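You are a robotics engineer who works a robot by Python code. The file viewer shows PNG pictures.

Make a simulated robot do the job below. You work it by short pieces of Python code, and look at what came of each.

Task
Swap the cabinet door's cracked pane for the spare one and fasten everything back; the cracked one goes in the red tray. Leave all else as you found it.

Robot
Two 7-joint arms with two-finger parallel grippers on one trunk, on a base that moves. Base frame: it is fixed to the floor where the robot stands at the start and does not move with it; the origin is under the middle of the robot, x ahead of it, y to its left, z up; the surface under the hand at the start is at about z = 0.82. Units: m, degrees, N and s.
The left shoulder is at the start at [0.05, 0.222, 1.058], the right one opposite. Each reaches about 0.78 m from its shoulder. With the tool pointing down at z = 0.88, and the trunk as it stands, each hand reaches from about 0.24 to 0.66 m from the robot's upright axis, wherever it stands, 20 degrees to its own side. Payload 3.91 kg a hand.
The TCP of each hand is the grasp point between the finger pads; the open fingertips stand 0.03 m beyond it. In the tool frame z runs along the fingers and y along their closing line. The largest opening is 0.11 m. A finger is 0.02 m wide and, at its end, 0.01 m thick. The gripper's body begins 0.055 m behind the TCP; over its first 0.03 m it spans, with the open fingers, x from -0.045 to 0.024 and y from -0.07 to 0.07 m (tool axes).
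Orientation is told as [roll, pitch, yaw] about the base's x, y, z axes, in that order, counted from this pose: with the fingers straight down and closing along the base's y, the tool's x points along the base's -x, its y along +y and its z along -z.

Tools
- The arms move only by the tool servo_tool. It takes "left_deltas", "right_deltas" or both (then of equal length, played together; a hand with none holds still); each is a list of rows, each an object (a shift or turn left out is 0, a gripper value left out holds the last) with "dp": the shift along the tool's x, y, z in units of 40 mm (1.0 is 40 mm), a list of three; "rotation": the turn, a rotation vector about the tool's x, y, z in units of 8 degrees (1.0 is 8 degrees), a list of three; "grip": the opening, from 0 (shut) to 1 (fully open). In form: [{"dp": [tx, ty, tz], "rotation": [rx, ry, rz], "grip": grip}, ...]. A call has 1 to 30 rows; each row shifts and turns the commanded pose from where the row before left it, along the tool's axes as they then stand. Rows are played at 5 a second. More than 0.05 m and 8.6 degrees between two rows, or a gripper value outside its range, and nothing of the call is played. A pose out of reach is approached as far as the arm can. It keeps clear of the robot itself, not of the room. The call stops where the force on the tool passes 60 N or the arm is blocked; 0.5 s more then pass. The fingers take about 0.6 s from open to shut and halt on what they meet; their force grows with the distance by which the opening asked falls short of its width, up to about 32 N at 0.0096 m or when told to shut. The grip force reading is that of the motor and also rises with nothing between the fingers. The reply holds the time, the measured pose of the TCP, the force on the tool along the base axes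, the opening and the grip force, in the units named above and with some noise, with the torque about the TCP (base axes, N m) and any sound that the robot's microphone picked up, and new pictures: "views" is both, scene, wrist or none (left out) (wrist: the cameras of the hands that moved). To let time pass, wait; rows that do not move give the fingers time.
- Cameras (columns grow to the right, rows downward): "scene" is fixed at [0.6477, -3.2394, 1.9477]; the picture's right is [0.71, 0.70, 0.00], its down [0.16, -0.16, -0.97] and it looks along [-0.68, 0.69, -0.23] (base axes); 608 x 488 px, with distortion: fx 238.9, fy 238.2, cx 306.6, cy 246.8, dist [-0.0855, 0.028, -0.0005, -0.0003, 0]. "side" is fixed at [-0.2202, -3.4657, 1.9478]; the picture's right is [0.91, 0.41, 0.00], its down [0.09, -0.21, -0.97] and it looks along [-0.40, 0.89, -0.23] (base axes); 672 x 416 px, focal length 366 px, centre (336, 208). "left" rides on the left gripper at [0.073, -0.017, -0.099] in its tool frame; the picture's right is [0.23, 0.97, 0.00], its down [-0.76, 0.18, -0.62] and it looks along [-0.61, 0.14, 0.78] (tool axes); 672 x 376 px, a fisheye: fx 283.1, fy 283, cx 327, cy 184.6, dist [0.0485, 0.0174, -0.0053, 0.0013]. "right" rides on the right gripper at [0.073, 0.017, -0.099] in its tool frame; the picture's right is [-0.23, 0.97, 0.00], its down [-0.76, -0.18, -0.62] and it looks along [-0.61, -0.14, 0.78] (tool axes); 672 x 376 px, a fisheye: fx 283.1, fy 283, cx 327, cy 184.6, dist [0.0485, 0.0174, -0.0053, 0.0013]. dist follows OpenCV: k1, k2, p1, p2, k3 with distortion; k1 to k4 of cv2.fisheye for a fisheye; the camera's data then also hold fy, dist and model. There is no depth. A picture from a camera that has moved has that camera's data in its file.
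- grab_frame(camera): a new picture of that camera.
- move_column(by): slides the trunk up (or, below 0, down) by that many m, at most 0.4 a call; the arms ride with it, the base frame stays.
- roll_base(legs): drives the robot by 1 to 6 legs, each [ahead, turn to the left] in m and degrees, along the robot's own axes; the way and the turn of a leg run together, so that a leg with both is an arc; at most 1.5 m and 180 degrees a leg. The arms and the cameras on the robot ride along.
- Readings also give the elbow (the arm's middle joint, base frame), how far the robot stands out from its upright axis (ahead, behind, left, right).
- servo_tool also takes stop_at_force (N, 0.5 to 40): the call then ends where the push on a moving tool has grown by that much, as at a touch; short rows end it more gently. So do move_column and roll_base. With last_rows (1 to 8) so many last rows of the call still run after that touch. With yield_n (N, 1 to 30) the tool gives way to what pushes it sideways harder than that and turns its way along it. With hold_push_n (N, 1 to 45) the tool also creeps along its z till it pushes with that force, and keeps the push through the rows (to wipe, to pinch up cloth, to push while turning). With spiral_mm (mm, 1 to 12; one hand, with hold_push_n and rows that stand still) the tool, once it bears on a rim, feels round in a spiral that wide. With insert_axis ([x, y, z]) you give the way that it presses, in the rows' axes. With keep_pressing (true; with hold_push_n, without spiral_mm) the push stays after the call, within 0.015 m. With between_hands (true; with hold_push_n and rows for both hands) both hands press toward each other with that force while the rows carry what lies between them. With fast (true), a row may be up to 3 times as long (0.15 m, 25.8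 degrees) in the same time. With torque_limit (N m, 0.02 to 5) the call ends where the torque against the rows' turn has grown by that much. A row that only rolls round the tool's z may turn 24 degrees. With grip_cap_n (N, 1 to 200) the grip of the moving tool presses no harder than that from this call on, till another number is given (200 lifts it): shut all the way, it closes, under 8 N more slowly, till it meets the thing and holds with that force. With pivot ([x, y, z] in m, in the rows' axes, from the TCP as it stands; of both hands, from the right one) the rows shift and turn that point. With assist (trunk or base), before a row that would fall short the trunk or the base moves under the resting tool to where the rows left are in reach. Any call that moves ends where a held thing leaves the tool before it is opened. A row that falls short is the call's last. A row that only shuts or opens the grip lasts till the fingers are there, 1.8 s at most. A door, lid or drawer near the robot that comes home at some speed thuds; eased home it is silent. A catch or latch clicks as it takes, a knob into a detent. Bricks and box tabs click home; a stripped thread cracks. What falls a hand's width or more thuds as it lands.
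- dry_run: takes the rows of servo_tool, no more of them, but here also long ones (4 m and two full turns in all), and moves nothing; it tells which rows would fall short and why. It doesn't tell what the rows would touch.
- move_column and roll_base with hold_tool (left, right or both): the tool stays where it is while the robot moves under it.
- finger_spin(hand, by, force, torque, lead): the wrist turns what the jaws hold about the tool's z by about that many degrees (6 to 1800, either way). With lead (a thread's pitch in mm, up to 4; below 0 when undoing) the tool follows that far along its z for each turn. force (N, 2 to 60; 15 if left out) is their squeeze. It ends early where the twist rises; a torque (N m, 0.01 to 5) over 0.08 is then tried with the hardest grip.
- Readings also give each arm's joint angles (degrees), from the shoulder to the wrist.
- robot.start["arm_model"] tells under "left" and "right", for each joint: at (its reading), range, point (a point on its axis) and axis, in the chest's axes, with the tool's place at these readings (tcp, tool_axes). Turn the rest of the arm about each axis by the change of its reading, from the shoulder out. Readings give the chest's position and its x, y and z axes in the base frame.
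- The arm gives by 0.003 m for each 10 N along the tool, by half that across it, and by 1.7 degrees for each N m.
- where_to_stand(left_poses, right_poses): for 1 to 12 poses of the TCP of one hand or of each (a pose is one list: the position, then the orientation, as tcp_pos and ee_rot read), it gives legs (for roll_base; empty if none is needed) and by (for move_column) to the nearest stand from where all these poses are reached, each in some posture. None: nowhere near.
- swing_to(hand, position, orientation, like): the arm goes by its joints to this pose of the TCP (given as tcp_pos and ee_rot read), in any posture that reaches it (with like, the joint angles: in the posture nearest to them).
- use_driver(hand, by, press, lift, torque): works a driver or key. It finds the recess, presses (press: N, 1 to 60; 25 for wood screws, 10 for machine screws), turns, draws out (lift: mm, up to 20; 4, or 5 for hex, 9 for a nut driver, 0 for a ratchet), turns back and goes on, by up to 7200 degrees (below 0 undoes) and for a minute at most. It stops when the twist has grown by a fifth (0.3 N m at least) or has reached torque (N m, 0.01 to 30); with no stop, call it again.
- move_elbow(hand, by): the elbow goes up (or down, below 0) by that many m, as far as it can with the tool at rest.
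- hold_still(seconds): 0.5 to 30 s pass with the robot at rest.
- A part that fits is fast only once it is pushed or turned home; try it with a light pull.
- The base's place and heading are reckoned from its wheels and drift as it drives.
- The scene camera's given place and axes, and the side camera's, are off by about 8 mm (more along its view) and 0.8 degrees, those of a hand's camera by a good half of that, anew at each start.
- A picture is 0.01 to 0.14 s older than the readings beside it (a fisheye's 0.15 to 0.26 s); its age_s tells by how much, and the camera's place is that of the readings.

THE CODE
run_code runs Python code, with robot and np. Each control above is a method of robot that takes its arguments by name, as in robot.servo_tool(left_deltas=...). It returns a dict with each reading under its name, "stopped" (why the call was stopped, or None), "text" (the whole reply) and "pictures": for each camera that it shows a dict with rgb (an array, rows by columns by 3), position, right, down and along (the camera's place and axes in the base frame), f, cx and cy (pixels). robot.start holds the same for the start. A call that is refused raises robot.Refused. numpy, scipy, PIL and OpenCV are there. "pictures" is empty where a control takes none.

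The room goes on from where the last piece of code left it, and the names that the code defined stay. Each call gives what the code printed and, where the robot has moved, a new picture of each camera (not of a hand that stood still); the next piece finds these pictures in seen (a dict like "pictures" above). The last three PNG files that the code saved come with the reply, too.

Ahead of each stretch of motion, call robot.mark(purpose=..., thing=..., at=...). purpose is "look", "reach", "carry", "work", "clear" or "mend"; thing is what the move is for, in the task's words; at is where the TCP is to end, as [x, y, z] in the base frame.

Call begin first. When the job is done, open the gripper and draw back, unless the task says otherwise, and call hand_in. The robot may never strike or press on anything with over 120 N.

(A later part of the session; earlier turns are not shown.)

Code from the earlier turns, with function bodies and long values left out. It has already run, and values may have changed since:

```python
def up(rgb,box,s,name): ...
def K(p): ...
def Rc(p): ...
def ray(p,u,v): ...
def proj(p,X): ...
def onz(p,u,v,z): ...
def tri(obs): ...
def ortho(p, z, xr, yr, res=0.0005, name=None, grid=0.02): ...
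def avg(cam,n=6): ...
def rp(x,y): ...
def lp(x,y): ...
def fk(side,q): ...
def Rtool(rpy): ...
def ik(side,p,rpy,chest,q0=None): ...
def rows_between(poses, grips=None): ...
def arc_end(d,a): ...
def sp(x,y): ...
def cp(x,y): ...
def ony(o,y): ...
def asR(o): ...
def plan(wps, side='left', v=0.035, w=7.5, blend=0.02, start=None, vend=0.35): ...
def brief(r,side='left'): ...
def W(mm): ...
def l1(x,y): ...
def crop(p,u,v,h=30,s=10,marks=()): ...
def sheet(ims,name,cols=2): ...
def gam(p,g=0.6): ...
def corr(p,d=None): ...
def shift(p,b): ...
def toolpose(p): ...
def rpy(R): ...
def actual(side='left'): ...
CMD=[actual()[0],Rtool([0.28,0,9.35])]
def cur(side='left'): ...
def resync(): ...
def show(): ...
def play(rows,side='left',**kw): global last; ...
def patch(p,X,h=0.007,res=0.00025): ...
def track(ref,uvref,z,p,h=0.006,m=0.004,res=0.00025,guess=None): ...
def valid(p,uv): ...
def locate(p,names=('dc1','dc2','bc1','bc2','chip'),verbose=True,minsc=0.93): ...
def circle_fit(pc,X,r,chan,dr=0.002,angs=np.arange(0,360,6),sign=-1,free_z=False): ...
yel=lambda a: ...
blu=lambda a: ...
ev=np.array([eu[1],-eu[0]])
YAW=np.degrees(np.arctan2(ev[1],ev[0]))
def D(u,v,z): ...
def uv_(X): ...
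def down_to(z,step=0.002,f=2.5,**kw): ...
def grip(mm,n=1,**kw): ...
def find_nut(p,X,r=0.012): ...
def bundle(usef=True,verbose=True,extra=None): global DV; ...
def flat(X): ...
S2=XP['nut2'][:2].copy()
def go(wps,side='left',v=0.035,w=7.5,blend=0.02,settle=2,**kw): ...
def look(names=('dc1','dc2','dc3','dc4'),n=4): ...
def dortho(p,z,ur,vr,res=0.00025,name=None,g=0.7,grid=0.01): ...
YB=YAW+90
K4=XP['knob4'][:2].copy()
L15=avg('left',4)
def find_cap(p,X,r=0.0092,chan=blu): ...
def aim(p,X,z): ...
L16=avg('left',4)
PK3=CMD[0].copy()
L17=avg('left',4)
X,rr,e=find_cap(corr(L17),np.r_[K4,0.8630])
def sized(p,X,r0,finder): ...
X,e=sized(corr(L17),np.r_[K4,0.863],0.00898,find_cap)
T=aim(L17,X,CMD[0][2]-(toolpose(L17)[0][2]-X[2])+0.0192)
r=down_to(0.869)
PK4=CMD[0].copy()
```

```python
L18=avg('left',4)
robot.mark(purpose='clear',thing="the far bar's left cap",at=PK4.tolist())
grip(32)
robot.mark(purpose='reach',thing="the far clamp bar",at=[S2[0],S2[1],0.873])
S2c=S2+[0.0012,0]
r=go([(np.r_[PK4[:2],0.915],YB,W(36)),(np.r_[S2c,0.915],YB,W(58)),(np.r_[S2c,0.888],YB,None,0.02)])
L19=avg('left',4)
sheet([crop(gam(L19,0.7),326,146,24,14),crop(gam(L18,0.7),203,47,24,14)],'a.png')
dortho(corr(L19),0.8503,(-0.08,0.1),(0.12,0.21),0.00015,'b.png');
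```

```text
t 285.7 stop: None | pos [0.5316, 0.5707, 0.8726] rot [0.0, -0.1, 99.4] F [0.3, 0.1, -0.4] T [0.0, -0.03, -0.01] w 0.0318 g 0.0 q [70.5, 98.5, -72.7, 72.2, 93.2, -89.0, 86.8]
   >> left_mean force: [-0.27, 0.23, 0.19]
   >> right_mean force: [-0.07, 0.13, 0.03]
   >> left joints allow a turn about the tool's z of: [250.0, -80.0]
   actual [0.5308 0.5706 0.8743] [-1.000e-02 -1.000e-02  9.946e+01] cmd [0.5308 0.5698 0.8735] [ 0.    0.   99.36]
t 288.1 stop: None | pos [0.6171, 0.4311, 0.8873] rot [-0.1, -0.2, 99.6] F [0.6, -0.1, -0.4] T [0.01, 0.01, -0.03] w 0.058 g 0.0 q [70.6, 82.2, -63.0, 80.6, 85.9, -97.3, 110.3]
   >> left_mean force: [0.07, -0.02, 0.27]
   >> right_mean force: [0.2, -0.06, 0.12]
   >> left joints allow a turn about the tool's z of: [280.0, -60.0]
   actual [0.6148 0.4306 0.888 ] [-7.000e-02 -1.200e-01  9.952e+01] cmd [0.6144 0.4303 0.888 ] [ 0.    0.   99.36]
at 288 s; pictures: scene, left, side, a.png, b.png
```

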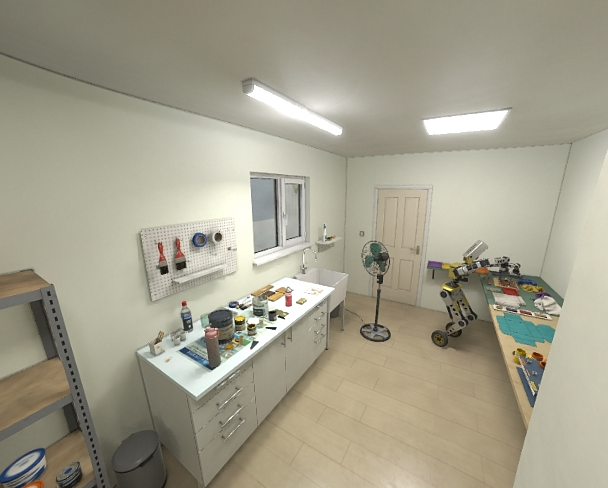

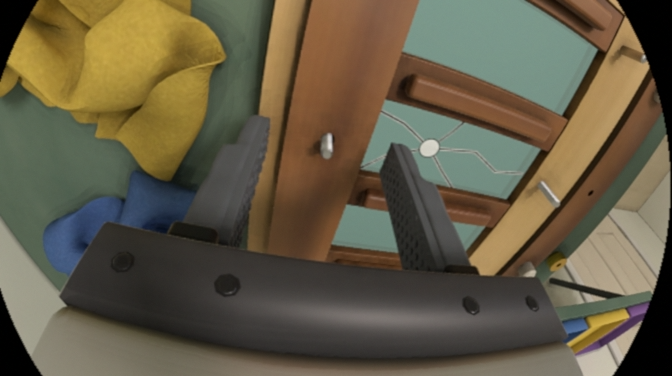

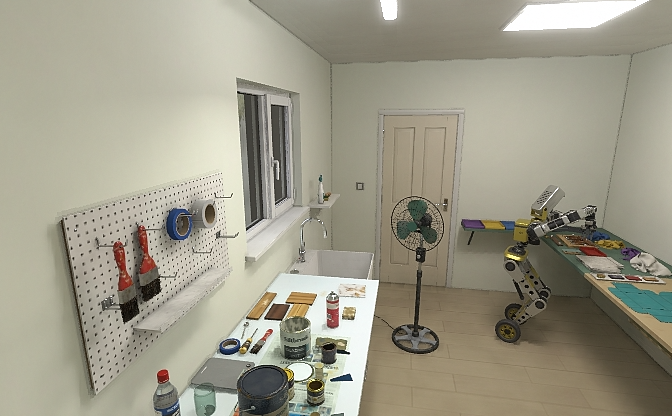

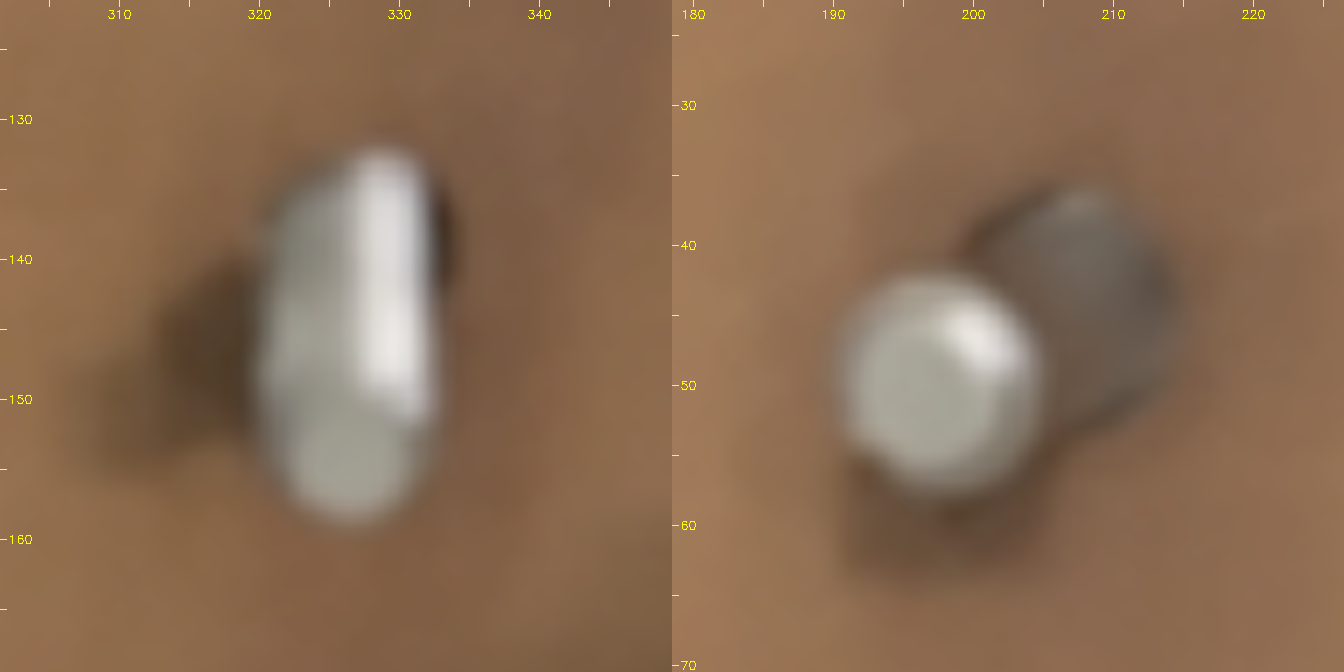

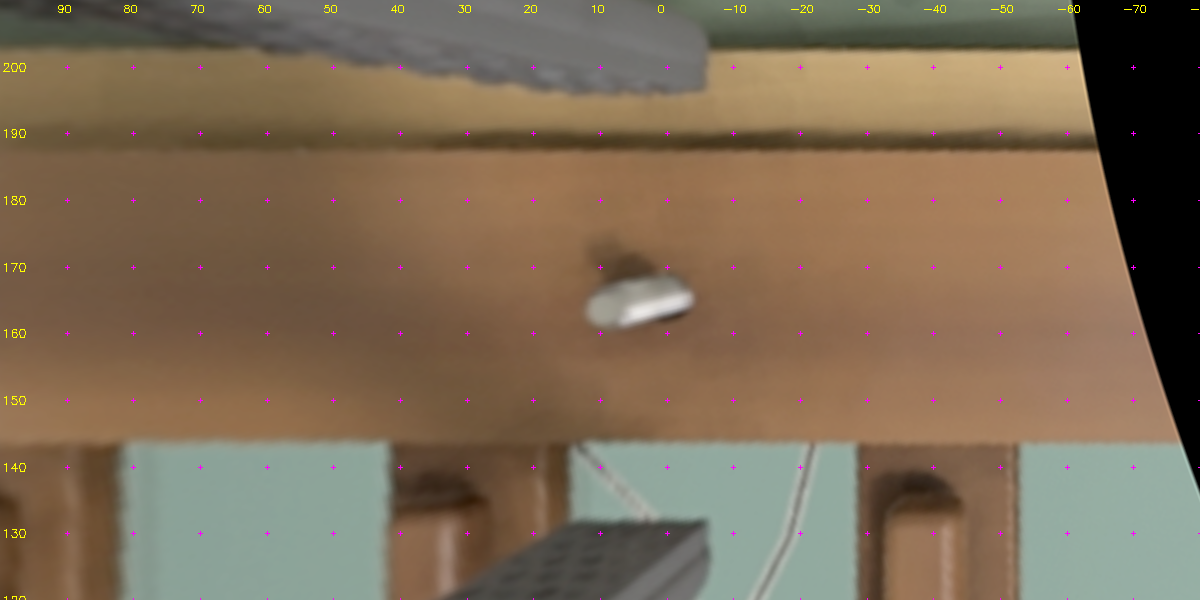

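```python
T=np.r_[CMD[0][:2]+0.0006*ev,0.8728]
r=go([(T,YB-0.05,W(54),0.008)],settle=0)
r=grip(0,2)
B2=avg('left',4); B2pose=[CMD[0].copy(),CMD[1].copy()]
PB2=D(0.255,0.04,0.858)
robot.mark(purpose='carry',thing="the far clamp bar",at=[PB2[0],PB2[1],0.852])
r=go([(T+[0,0,0.031],YB-0.05,None,0.005)],stop_at_force=7)
B2u=avg('left',4)
wps=[(T+[0,0,0.05],YB-3),(np.r_[PB2[:2],0.92],YAW+2),(PB2,YAW,None,0.02)]
print(robot.dry_run(left_deltas=plan(wps))['text'])
```

```text
t 289.4 stop: None | pos [0.6173, 0.431, 0.8722] rot [-0.1, -0.2, 99.6] F [0.3, 0.3, -0.3] T [0.01, 0.0, -0.02] w 0.0545 g 0.2 q [68.7, 82.3, -63.8, 80.7, 86.2, -94.5, 110.4]
   >> left joints allow a turn about the tool's z of: [280.0, -60.0]
   actual [0.6161 0.4309 0.8733] [-0.11 -0.15 99.62] cmd [0.615  0.4304 0.8728] [ 0.    0.   99.31]
t 290.2 stop: None | pos [0.6171, 0.431, 0.8721] rot [-0.1, -0.3, 99.5] F [0.8, -0.6, 0.6] T [0.03, -0.02, -0.01] w 0.0437 g 31.8 q [68.7, 82.3, -63.8, 80.8, 86.1, -94.6, 110.4]
   >> left_mean force: [-0.18, -0.08, 0.11]
   >> right_mean force: [-0.02, 0.18, 0.17]
   >> left joints allow a turn about the tool's z of: [280.0, -60.0]
   actual [0.616  0.4309 0.8732] [-7.000e-02 -1.800e-01  9.959e+01] cmd [0.615  0.4304 0.8728] [ 0.    0.   99.31]
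t 292.4 stop: None | pos [0.6168, 0.4315, 0.903] rot [-0.1, -0.3, 99.5] F [0.2, -0.4, -0.3] T [-0.05, 0.02, 0.02] w 0.0437 g 31.6 q [71.8, 81.8, -61.2, 80.3, 85.3, -100.1, 110.2]
   >> left_mean force: [-0.02, -0.1, -0.56]
   >> right_mean force: [-0.28, -0.04, -0.36]
   >> left joints allow a turn about the tool's z of: [280.0, -60.0]
   actual [0.6142 0.431  0.9029] [-3.000e-02 -2.500e-01  9.953e+01] cmd [0.615  0.4304 0.9038] [ 0.    0.   99.31]
every row is in reach
at 292 s; pictures: scene, left, side
```

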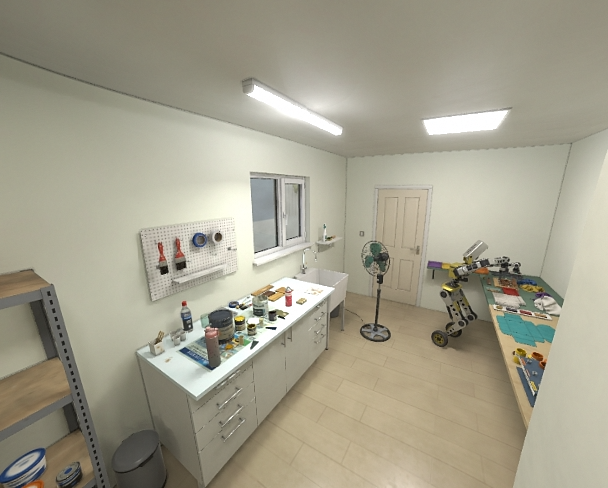

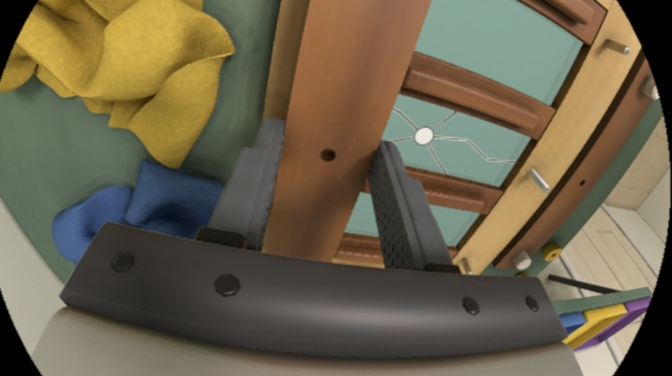

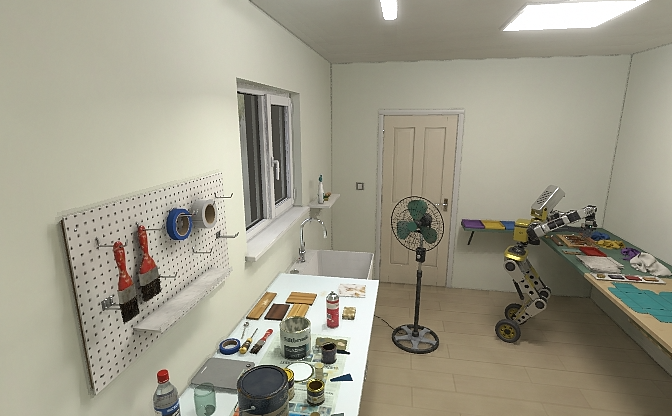

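```python
r=go(wps,settle=0)
r=down_to(0.848); PB2=CMD[0].copy(); print(PB2)
L20=avg('left',4); up(L20['rgb'],(0,0,672,376),2,'a.png')
```

```text
t 296.0 stop: None | pos [0.4507, 0.6636, 0.8578] rot [0.2, 0.2, 9.8] F [-0.6, -0.1, -1.1] T [-0.03, -0.01, 0.0] w 0.0437 g 31.7 q [72.0, 105.1, -82.2, 59.1, 98.8, -84.2, -23.1]
   >> left joints allow a turn about the tool's z of: [150.0, -190.0]
   actual [0.45   0.6629 0.8579] [0.11 0.2  9.8 ] cmd [0.4498 0.6618 0.858 ] [0.   0.   9.36]
t 297.7 stop: stopped in row 6 (left hand): the force on the tool changed by as much as was asked; the commanded pose now lies on the row's line, as far along as the tool got | pos [0.451, 0.6626, 0.8523] rot [0.1, 0.0, 9.2] F [0.3, 0.1, 0.2] T [0.04, -0.09, -0.01] w 0.0437 g 31.9 q [72.0, 105.2, -83.5, 59.4, 99.6, -82.9, -23.6]
   >> left joints allow a turn about the tool's z of: [140.0, -190.0]
   >> stopped in row 6 (left hand): the force on the tool changed by as much as was asked; the commanded pose now lies on the row's line, as far along as the tool got
   actual [0.4502 0.6623 0.8519] [0.17 0.02 9.38] cmd [0.4502 0.6623 0.8519] [0.17 0.02 9.38]
[0.44977899 0.66182984 0.85211514]
at 298 s; pictures: scene, left, side, a.png
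```

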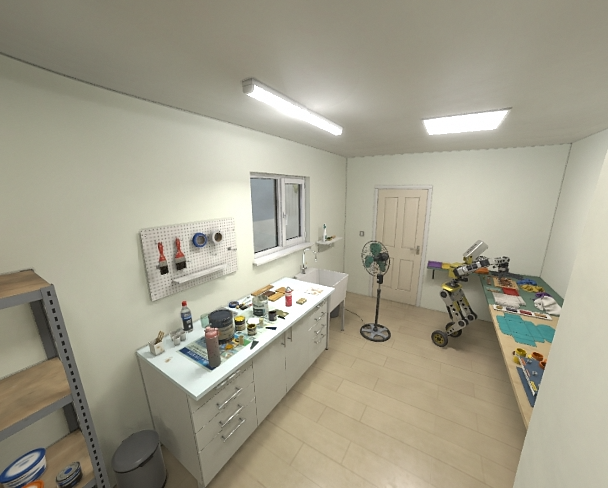

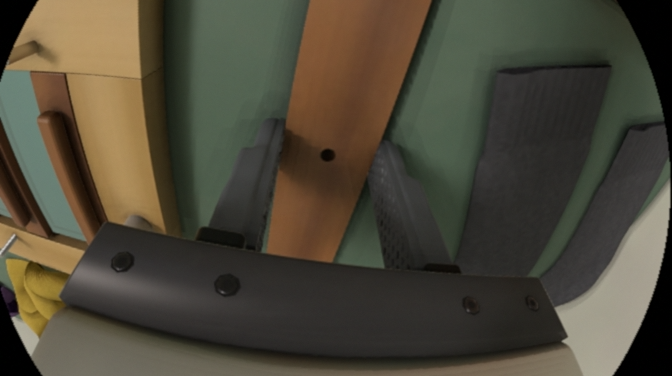

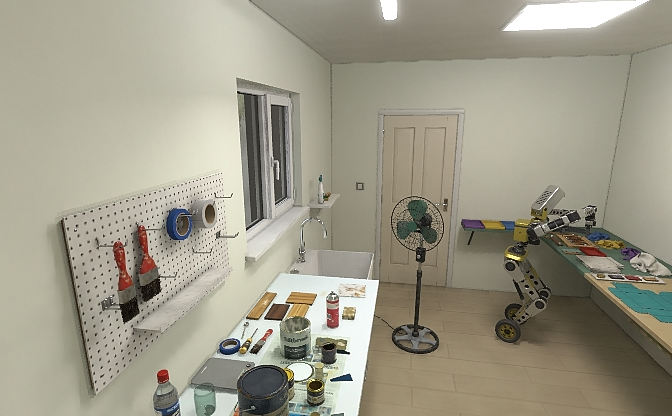

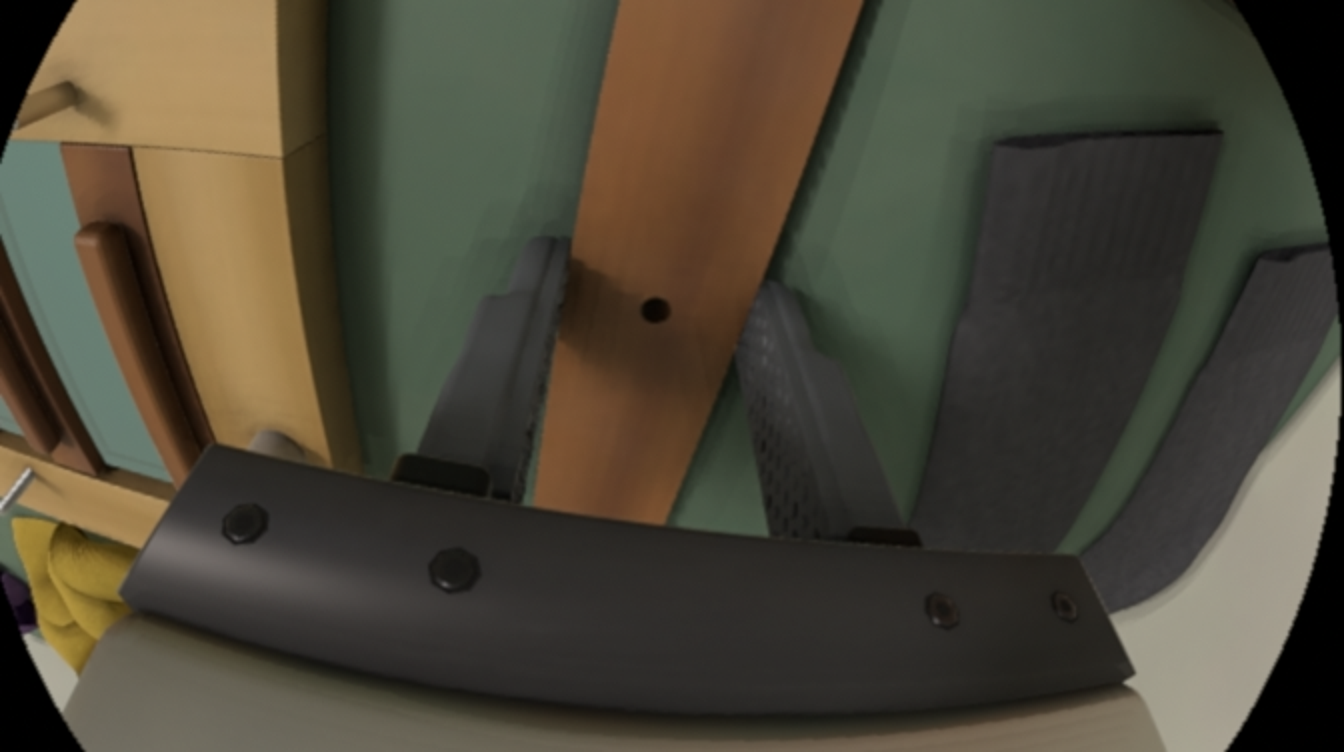

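```python
robot.mark(purpose='clear',thing="the far clamp bar",at=PB2.tolist())
grip(54)
robot.mark(purpose='reach',thing="the left glazing bead",at=D(0.038,0.082,0.873).tolist())
r=go([(np.r_[PB2[:2],0.915],YAW),(D(0.06,0.078,0.93),YAW,W(30)),(D(0.038,0.082,0.912),YAW,None,0.02)])
L21=avg('left',6); up(L21['rgb'],(0,0,672,376),2,'a.png')
L21=locate(L21,('dc1','dc2','dc3','dc4','chip'))
dortho(corr(L21),0.8413,(-0.14,0.14),(-0.02,0.18),0.00022,'b.png');
```

```text
t 298.2 stop: None | pos [0.4509, 0.6626, 0.8522] rot [0.1, 0.0, 9.2] F [0.3, 0.1, -0.1] T [0.0, -0.02, 0.01] w 0.0533 g 0.1 q [72.0, 105.2, -83.6, 59.5, 99.6, -82.9, -23.6]
   >> left_mean force: [0.14, -0.12, 0.21]
   >> right_mean force: [0.15, 0.12, -0.46]
   >> left joints allow a turn about the tool's z of: [140.0, -190.0]
   actual [0.45   0.6622 0.8519] [0.18 0.   9.39] cmd [0.4498 0.6618 0.8521] [0.   0.   9.36]
t 300.7 stop: None | pos [0.5281, 0.4548, 0.9119] rot [0.1, 0.2, 9.5] F [-0.1, -0.1, -0.9] T [-0.02, -0.01, 0.01] w 0.0303 g 0.2 q [69.4, 101.2, -64.3, 97.6, 94.5, -95.1, 20.2]
   >> left_mean force: [-0.28, -0.27, 0.1]
   >> right_mean force: [0.2, -0.22, -0.55]
   >> left joints allow a turn about the tool's z of: [190.0, -150.0]
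   actual [0.5263 0.4536 0.9119] [0.17 0.28 9.43] cmd [0.5265 0.4545 0.912 ] [0.   0.   9.36]
located [0.5273 0.454  0.912 ] [0.19 0.28 9.39] reported [0.5263 0.4536 0.9119] cmd [0.5265 0.4545 0.912 ] cost 2.9 [('dc3', np.float32(0.99)), ('chip', np.float32(0.95))]
at 301 s; pictures: scene, left, side, a.png, b.png
```

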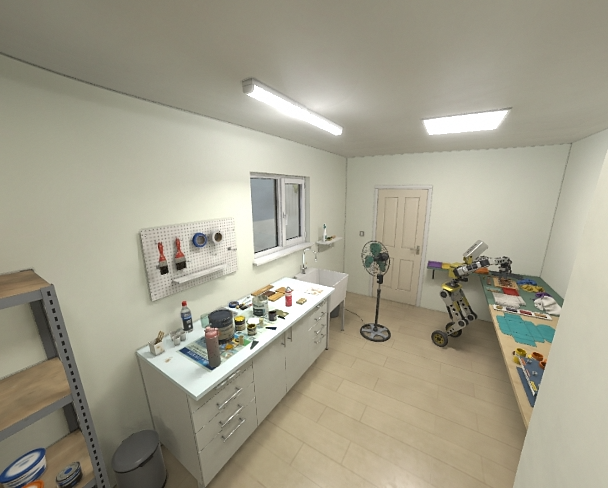

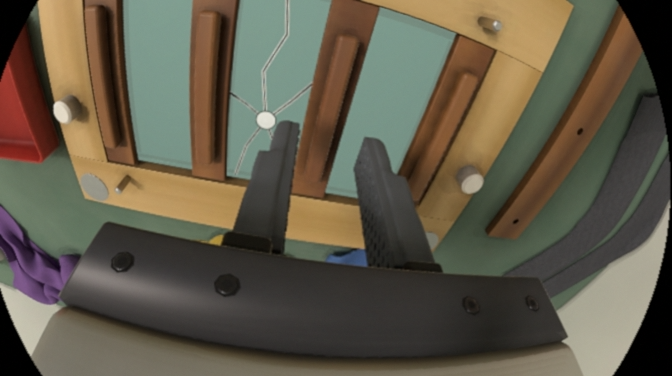

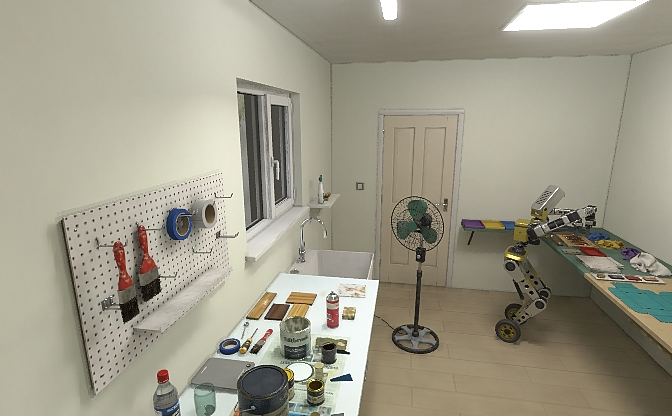

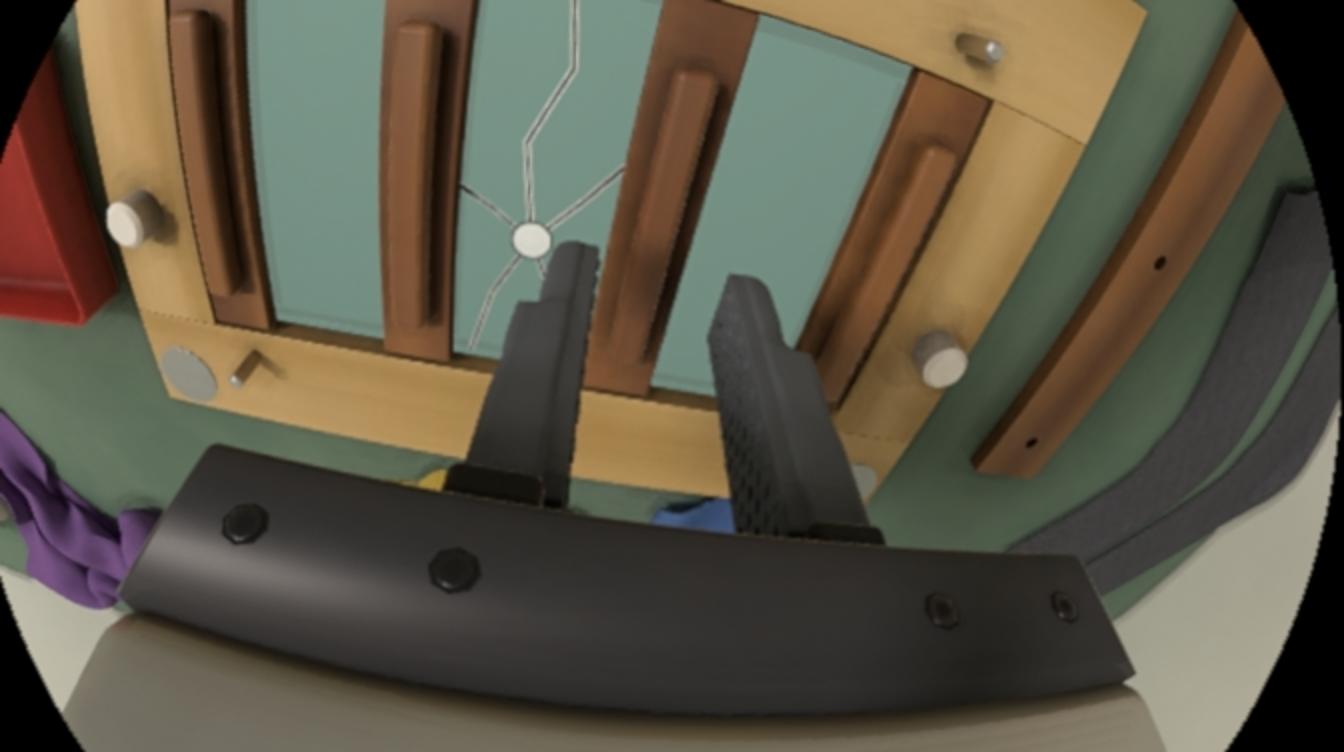

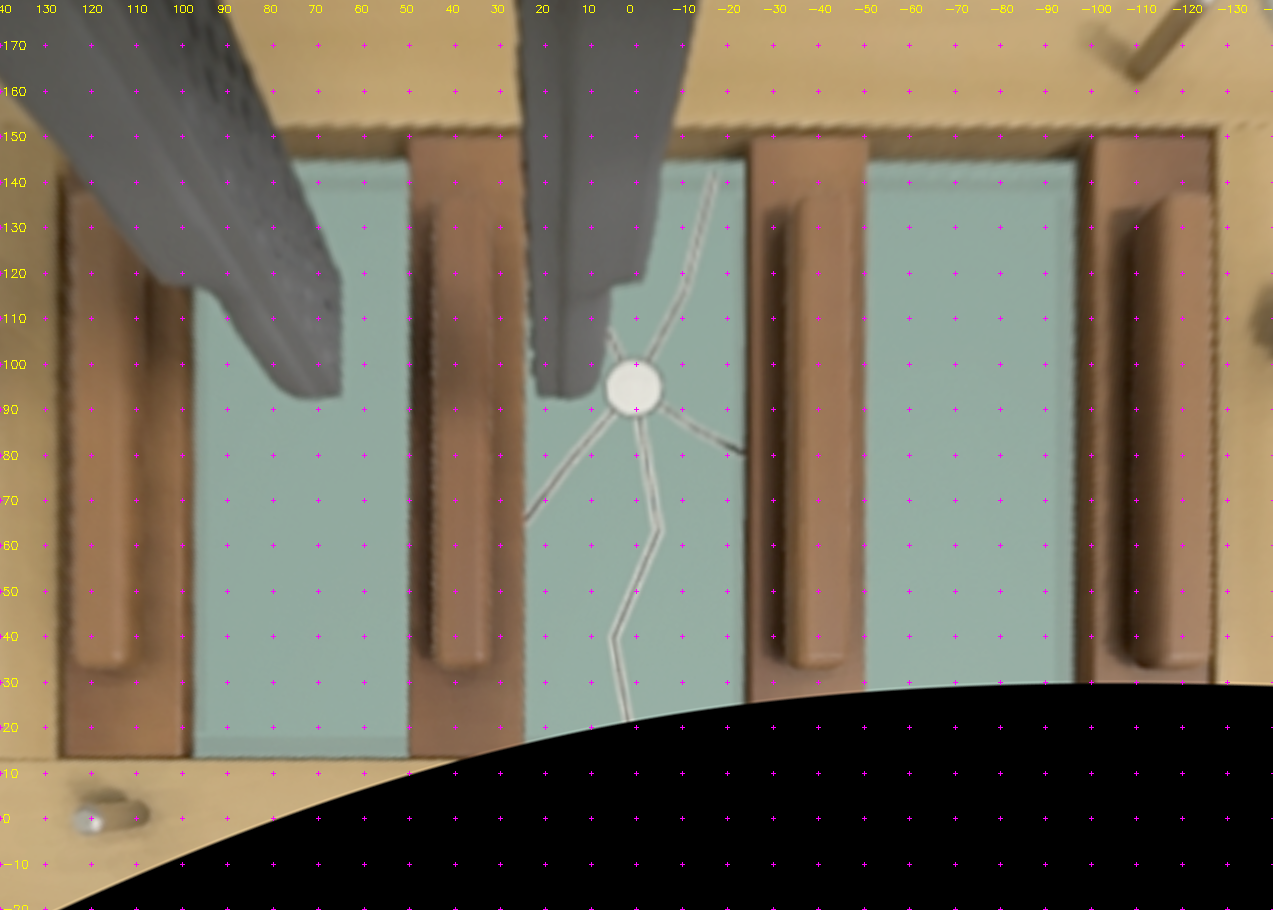

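```python
T=np.r_[CMD[0][:2]-0.0004*ev,0.8728]
r=go([(np.r_[T[:2],0.885],YAW,W(24),0.02),(T,YAW,None,0.008)],settle=0,blend=0)
r=grip(0,2)
BL=avg('left',4); BLpose=[CMD[0].copy(),CMD[1].copy()]
PBL=D(0.202,0.075,0.86)
robot.mark(purpose='carry',thing="the left glazing bead",at=[PBL[0],PBL[1],0.852])
r=go([(T+[0,0,0.022],YAW,None,0.005)],stop_at_force=5)
BLu=avg('left',4); up(BLu['rgb'],(0,0,672,376),2,'a.png')
```

```text
t 301.8 stop: None | pos [0.5279, 0.4547, 0.8723] rot [0.1, 0.2, 9.4] F [0.0, -1.0, 0.2] T [0.01, -0.03, 0.0] w 0.0239 g 0.0 q [66.3, 101.5, -69.3, 98.3, 94.1, -87.1, 20.2]
   >> left joints allow a turn about the tool's z of: [190.0, -150.0]
   actual [0.5258 0.4546 0.8724] [0.15 0.32 9.43] cmd [0.5261 0.4545 0.8728] [0.   0.   9.36]
t 302.6 stop: None | pos [0.5278, 0.4547, 0.8723] rot [0.2, 0.2, 9.5] F [0.1, -0.8, 0.6] T [-0.03, -0.04, 0.04] w 0.0107 g 32.1 q [66.3, 101.6, -69.3, 98.4, 94.1, -87.0, 20.2]
   >> left_mean force: [0.03, 0.26, 0.48]
   >> right_mean force: [-0.13, 0.03, 0.12]
   >> left joints allow a turn about the tool's z of: [190.0, -150.0]
   actual [0.5258 0.4545 0.8725] [0.17 0.26 9.47] cmd [0.5261 0.4545 0.8728] [0.   0.   9.36]
t 304.4 stop: None | pos [0.5275, 0.4545, 0.8931] rot [0.1, 0.2, 9.5] F [1.4, 0.6, 0.2] T [-0.01, 0.0, 0.05] w 0.0107 g 31.8 q [67.4, 101.5, -66.1, 97.9, 94.5, -91.4, 20.0]
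   >> left_mean force: [-0.19, -0.06, -0.18]
   >> right_mean force: [-0.3, -0.08, 0.0]
   >> left joints allow a turn about the tool's z of: [190.0, -150.0]
   actual [0.5262 0.4551 0.8942] [0.1  0.27 9.51] cmd [0.5261 0.4545 0.8948] [0.   0.   9.36]
at 304 s; pictures: scene, left, side, a.png
```

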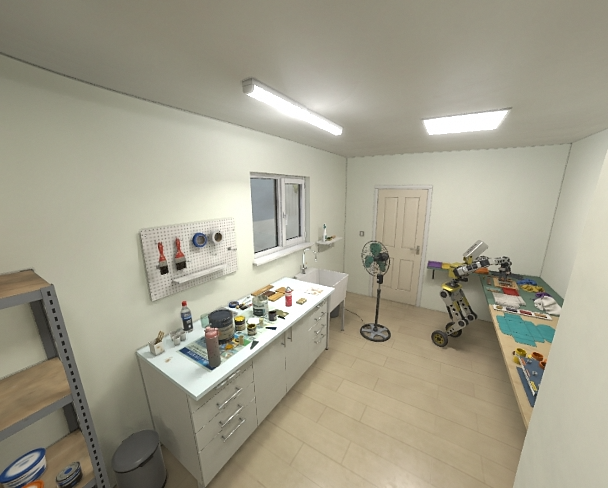

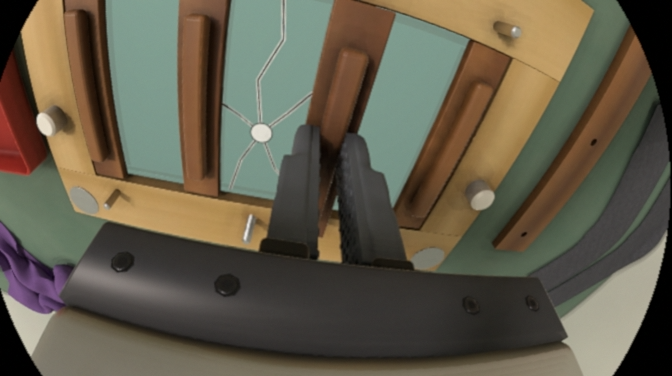

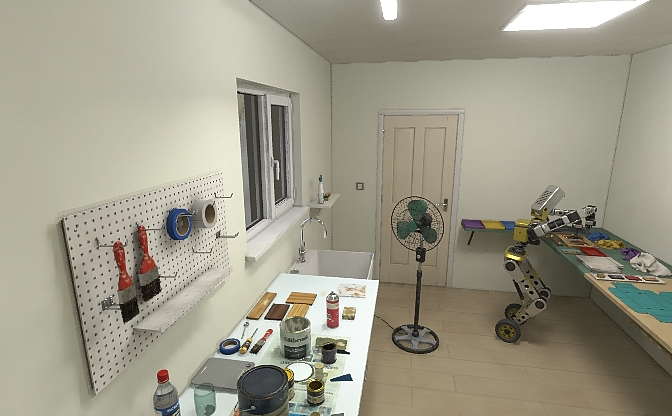

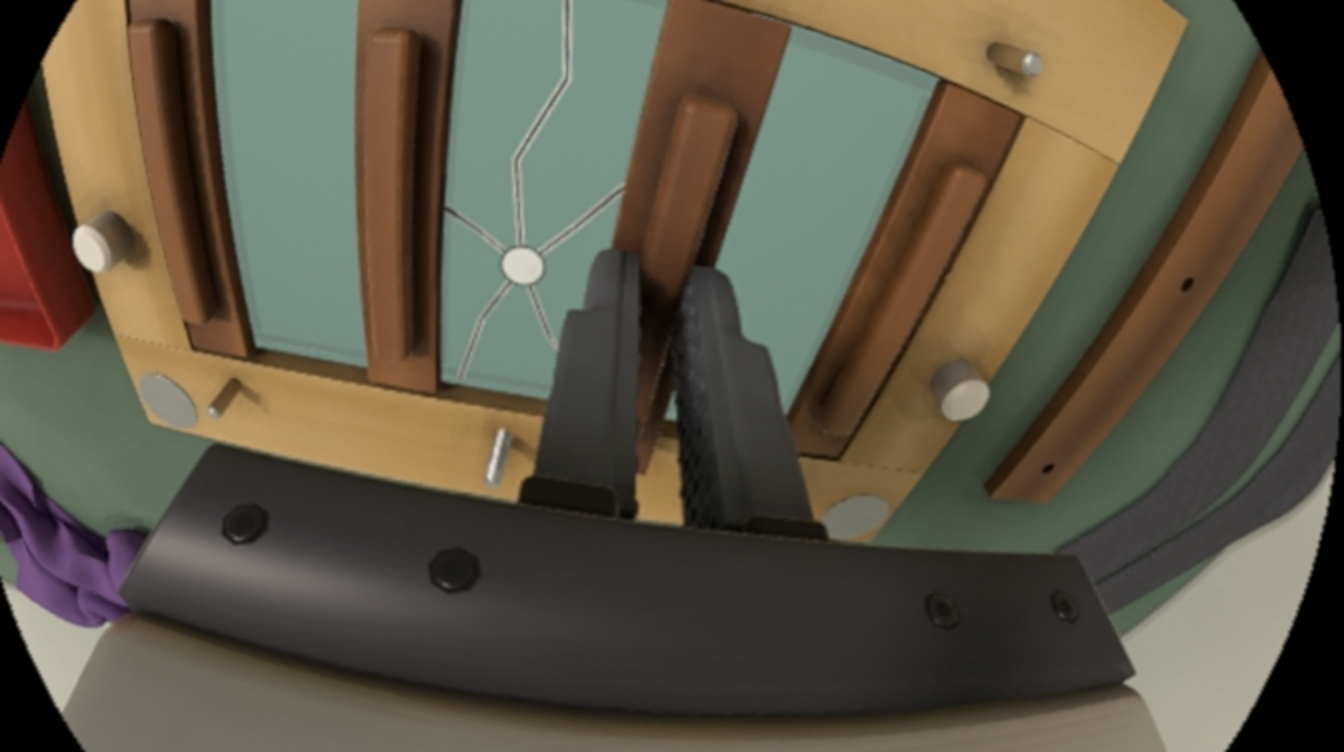

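```python
r=go([(T+[0,0,0.042],YAW),(np.r_[PBL[:2],0.915],YAW),(np.r_[PBL[:2],0.872],YAW,None,0.02)],settle=0)
r=down_to(0.855); PBL=CMD[0].copy(); print(PBL)
L22=avg('left',4); up(L22['rgb'],(0,0,672,376),2,'a.png')
```

```text
t 306.7 stop: None | pos [0.4939, 0.6151, 0.8733] rot [0.2, -0.1, 9.3] F [0.0, 0.0, -0.4] T [0.0, 0.01, -0.05] w 0.0107 g 32.4 q [69.1, 103.0, -75.1, 67.4, 96.2, -86.6, -12.5]
   >> left joints allow a turn about the tool's z of: [160.0, -180.0]
   actual [0.4921 0.6162 0.8735] [ 0.15 -0.05  9.46] cmd [0.4929 0.6152 0.872 ] [0.   0.   9.36]
t 307.9 stop: stopped in row 4 (left hand): the force on the tool changed by as much as was asked; the commanded pose now lies on the row's line, as far along as the tool got | pos [0.4945, 0.6152, 0.8701] rot [0.2, 0.0, 9.3] F [-0.2, 0.6, 0.4] T [-0.03, 0.03, 0.02] w 0.0107 g 32.3 q [68.9, 102.8, -75.6, 67.4, 96.5, -86.0, -12.3]
   >> left joints allow a turn about the tool's z of: [160.0, -180.0]
   >> stopped in row 4 (left hand): the force on the tool changed by as much as was asked; the commanded pose now lies on the row's line, as far along as the tool got
   actual [0.4926 0.614  0.8694] [ 0.23 -0.08  9.47] cmd [0.4926 0.614  0.8694] [ 0.23 -0.08  9.47]
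[0.49293121 0.61522633 0.86973752]
at 308 s; pictures: scene, left, side, a.png
```

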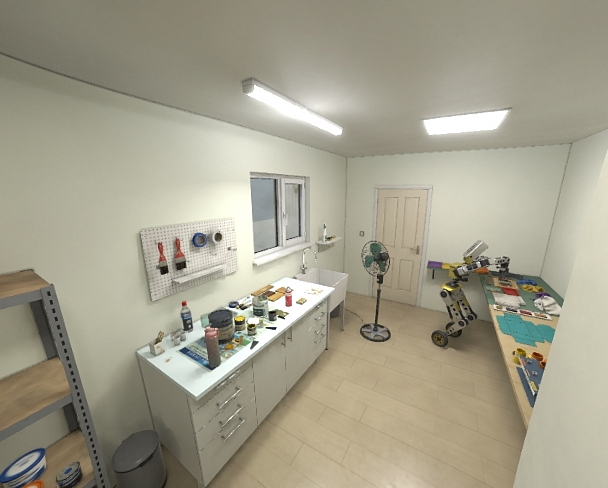

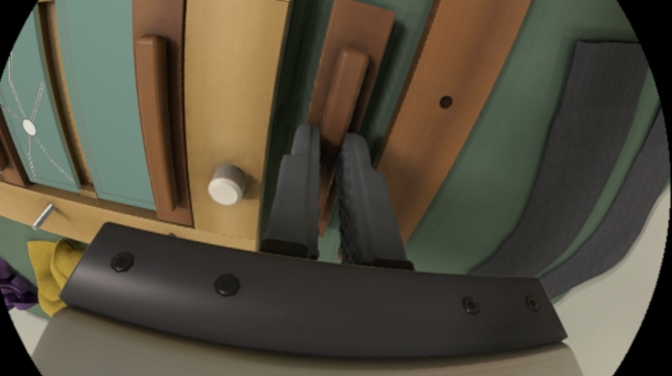

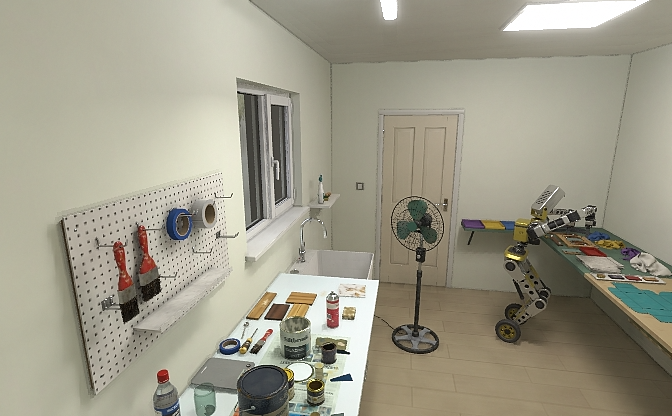

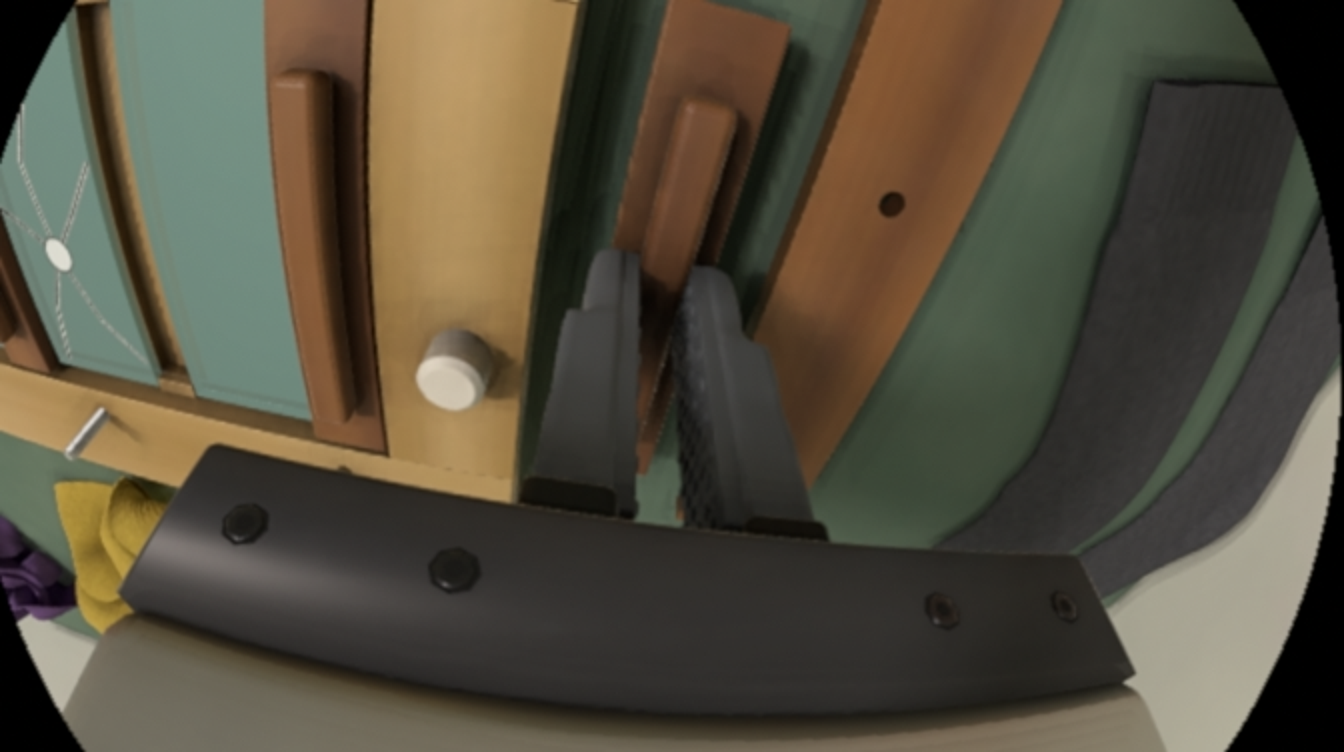

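```python
robot.mark(purpose='clear',thing="the left glazing bead",at=PBL.tolist())
grip(24)
PBLref=avg('left',3)
robot.mark(purpose='reach',thing="the right glazing bead",at=D(-0.0377,0.082,0.873).tolist())
r=go([(np.r_[PBL[:2],0.915],YAW),(D(-0.0377,0.0816,0.92),YAW),(D(-0.0377,0.0816,0.898),YAW,None,0.02)])
L23=avg('left',6); up(L23['rgb'],(0,0,672,376),2,'a.png')
L23=locate(L23,('dc1','dc2','dc3','dc4','chip')); print(uv_(toolpose(L23)[0]))
dortho(corr(L23),0.8338,(-0.14,0.14),(-0.02,0.18),0.00022,'b.png');
```

```text
t 308.4 stop: None | pos [0.4931, 0.6148, 0.8692] rot [0.2, 0.0, 9.4] F [0.2, 0.6, 0.4] T [0.01, 0.0, 0.02] w 0.0238 g 0.0 q [68.9, 102.8, -75.6, 67.4, 96.5, -86.0, -12.4]
   >> left_mean force: [0.26, 0.18, -0.09]
   >> right_mean force: [-0.35, -0.41, -0.13]
   >> left joints allow a turn about the tool's z of: [160.0, -180.0]
   actual [0.4911 0.6158 0.87  ] [0.17 0.05 9.48] cmd [0.4929 0.6152 0.8697] [0.   0.   9.36]
t 311.1 stop: None | pos [0.5405, 0.3804, 0.8961] rot [0.2, 0.0, 9.4] F [-0.2, -0.2, 0.0] T [-0.02, -0.01, 0.0] w 0.0238 g 0.2 q [66.7, 95.3, -62.5, 106.8, 93.1, -93.6, 34.7]
   >> left_mean force: [0.13, 0.43, -0.26]
   >> right_mean force: [0.04, -0.03, -0.15]
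   >> left joints allow a turn about the tool's z of: [200.0, -130.0]
   actual [0.5369 0.3796 0.8977] [0.18 0.13 9.51] cmd [0.5384 0.3798 0.898 ] [0.   0.   9.36]
located [0.537  0.3792 0.898 ] [0.18 0.13 9.51] reported [0.5369 0.3796 0.8977] cmd [0.5384 0.3798 0.898 ] cost 0.1 [('dc3', np.float32(0.96))]
[-0.0381  0.0801]
at 311 s; pictures: scene, left, side, a.png, b.png
```

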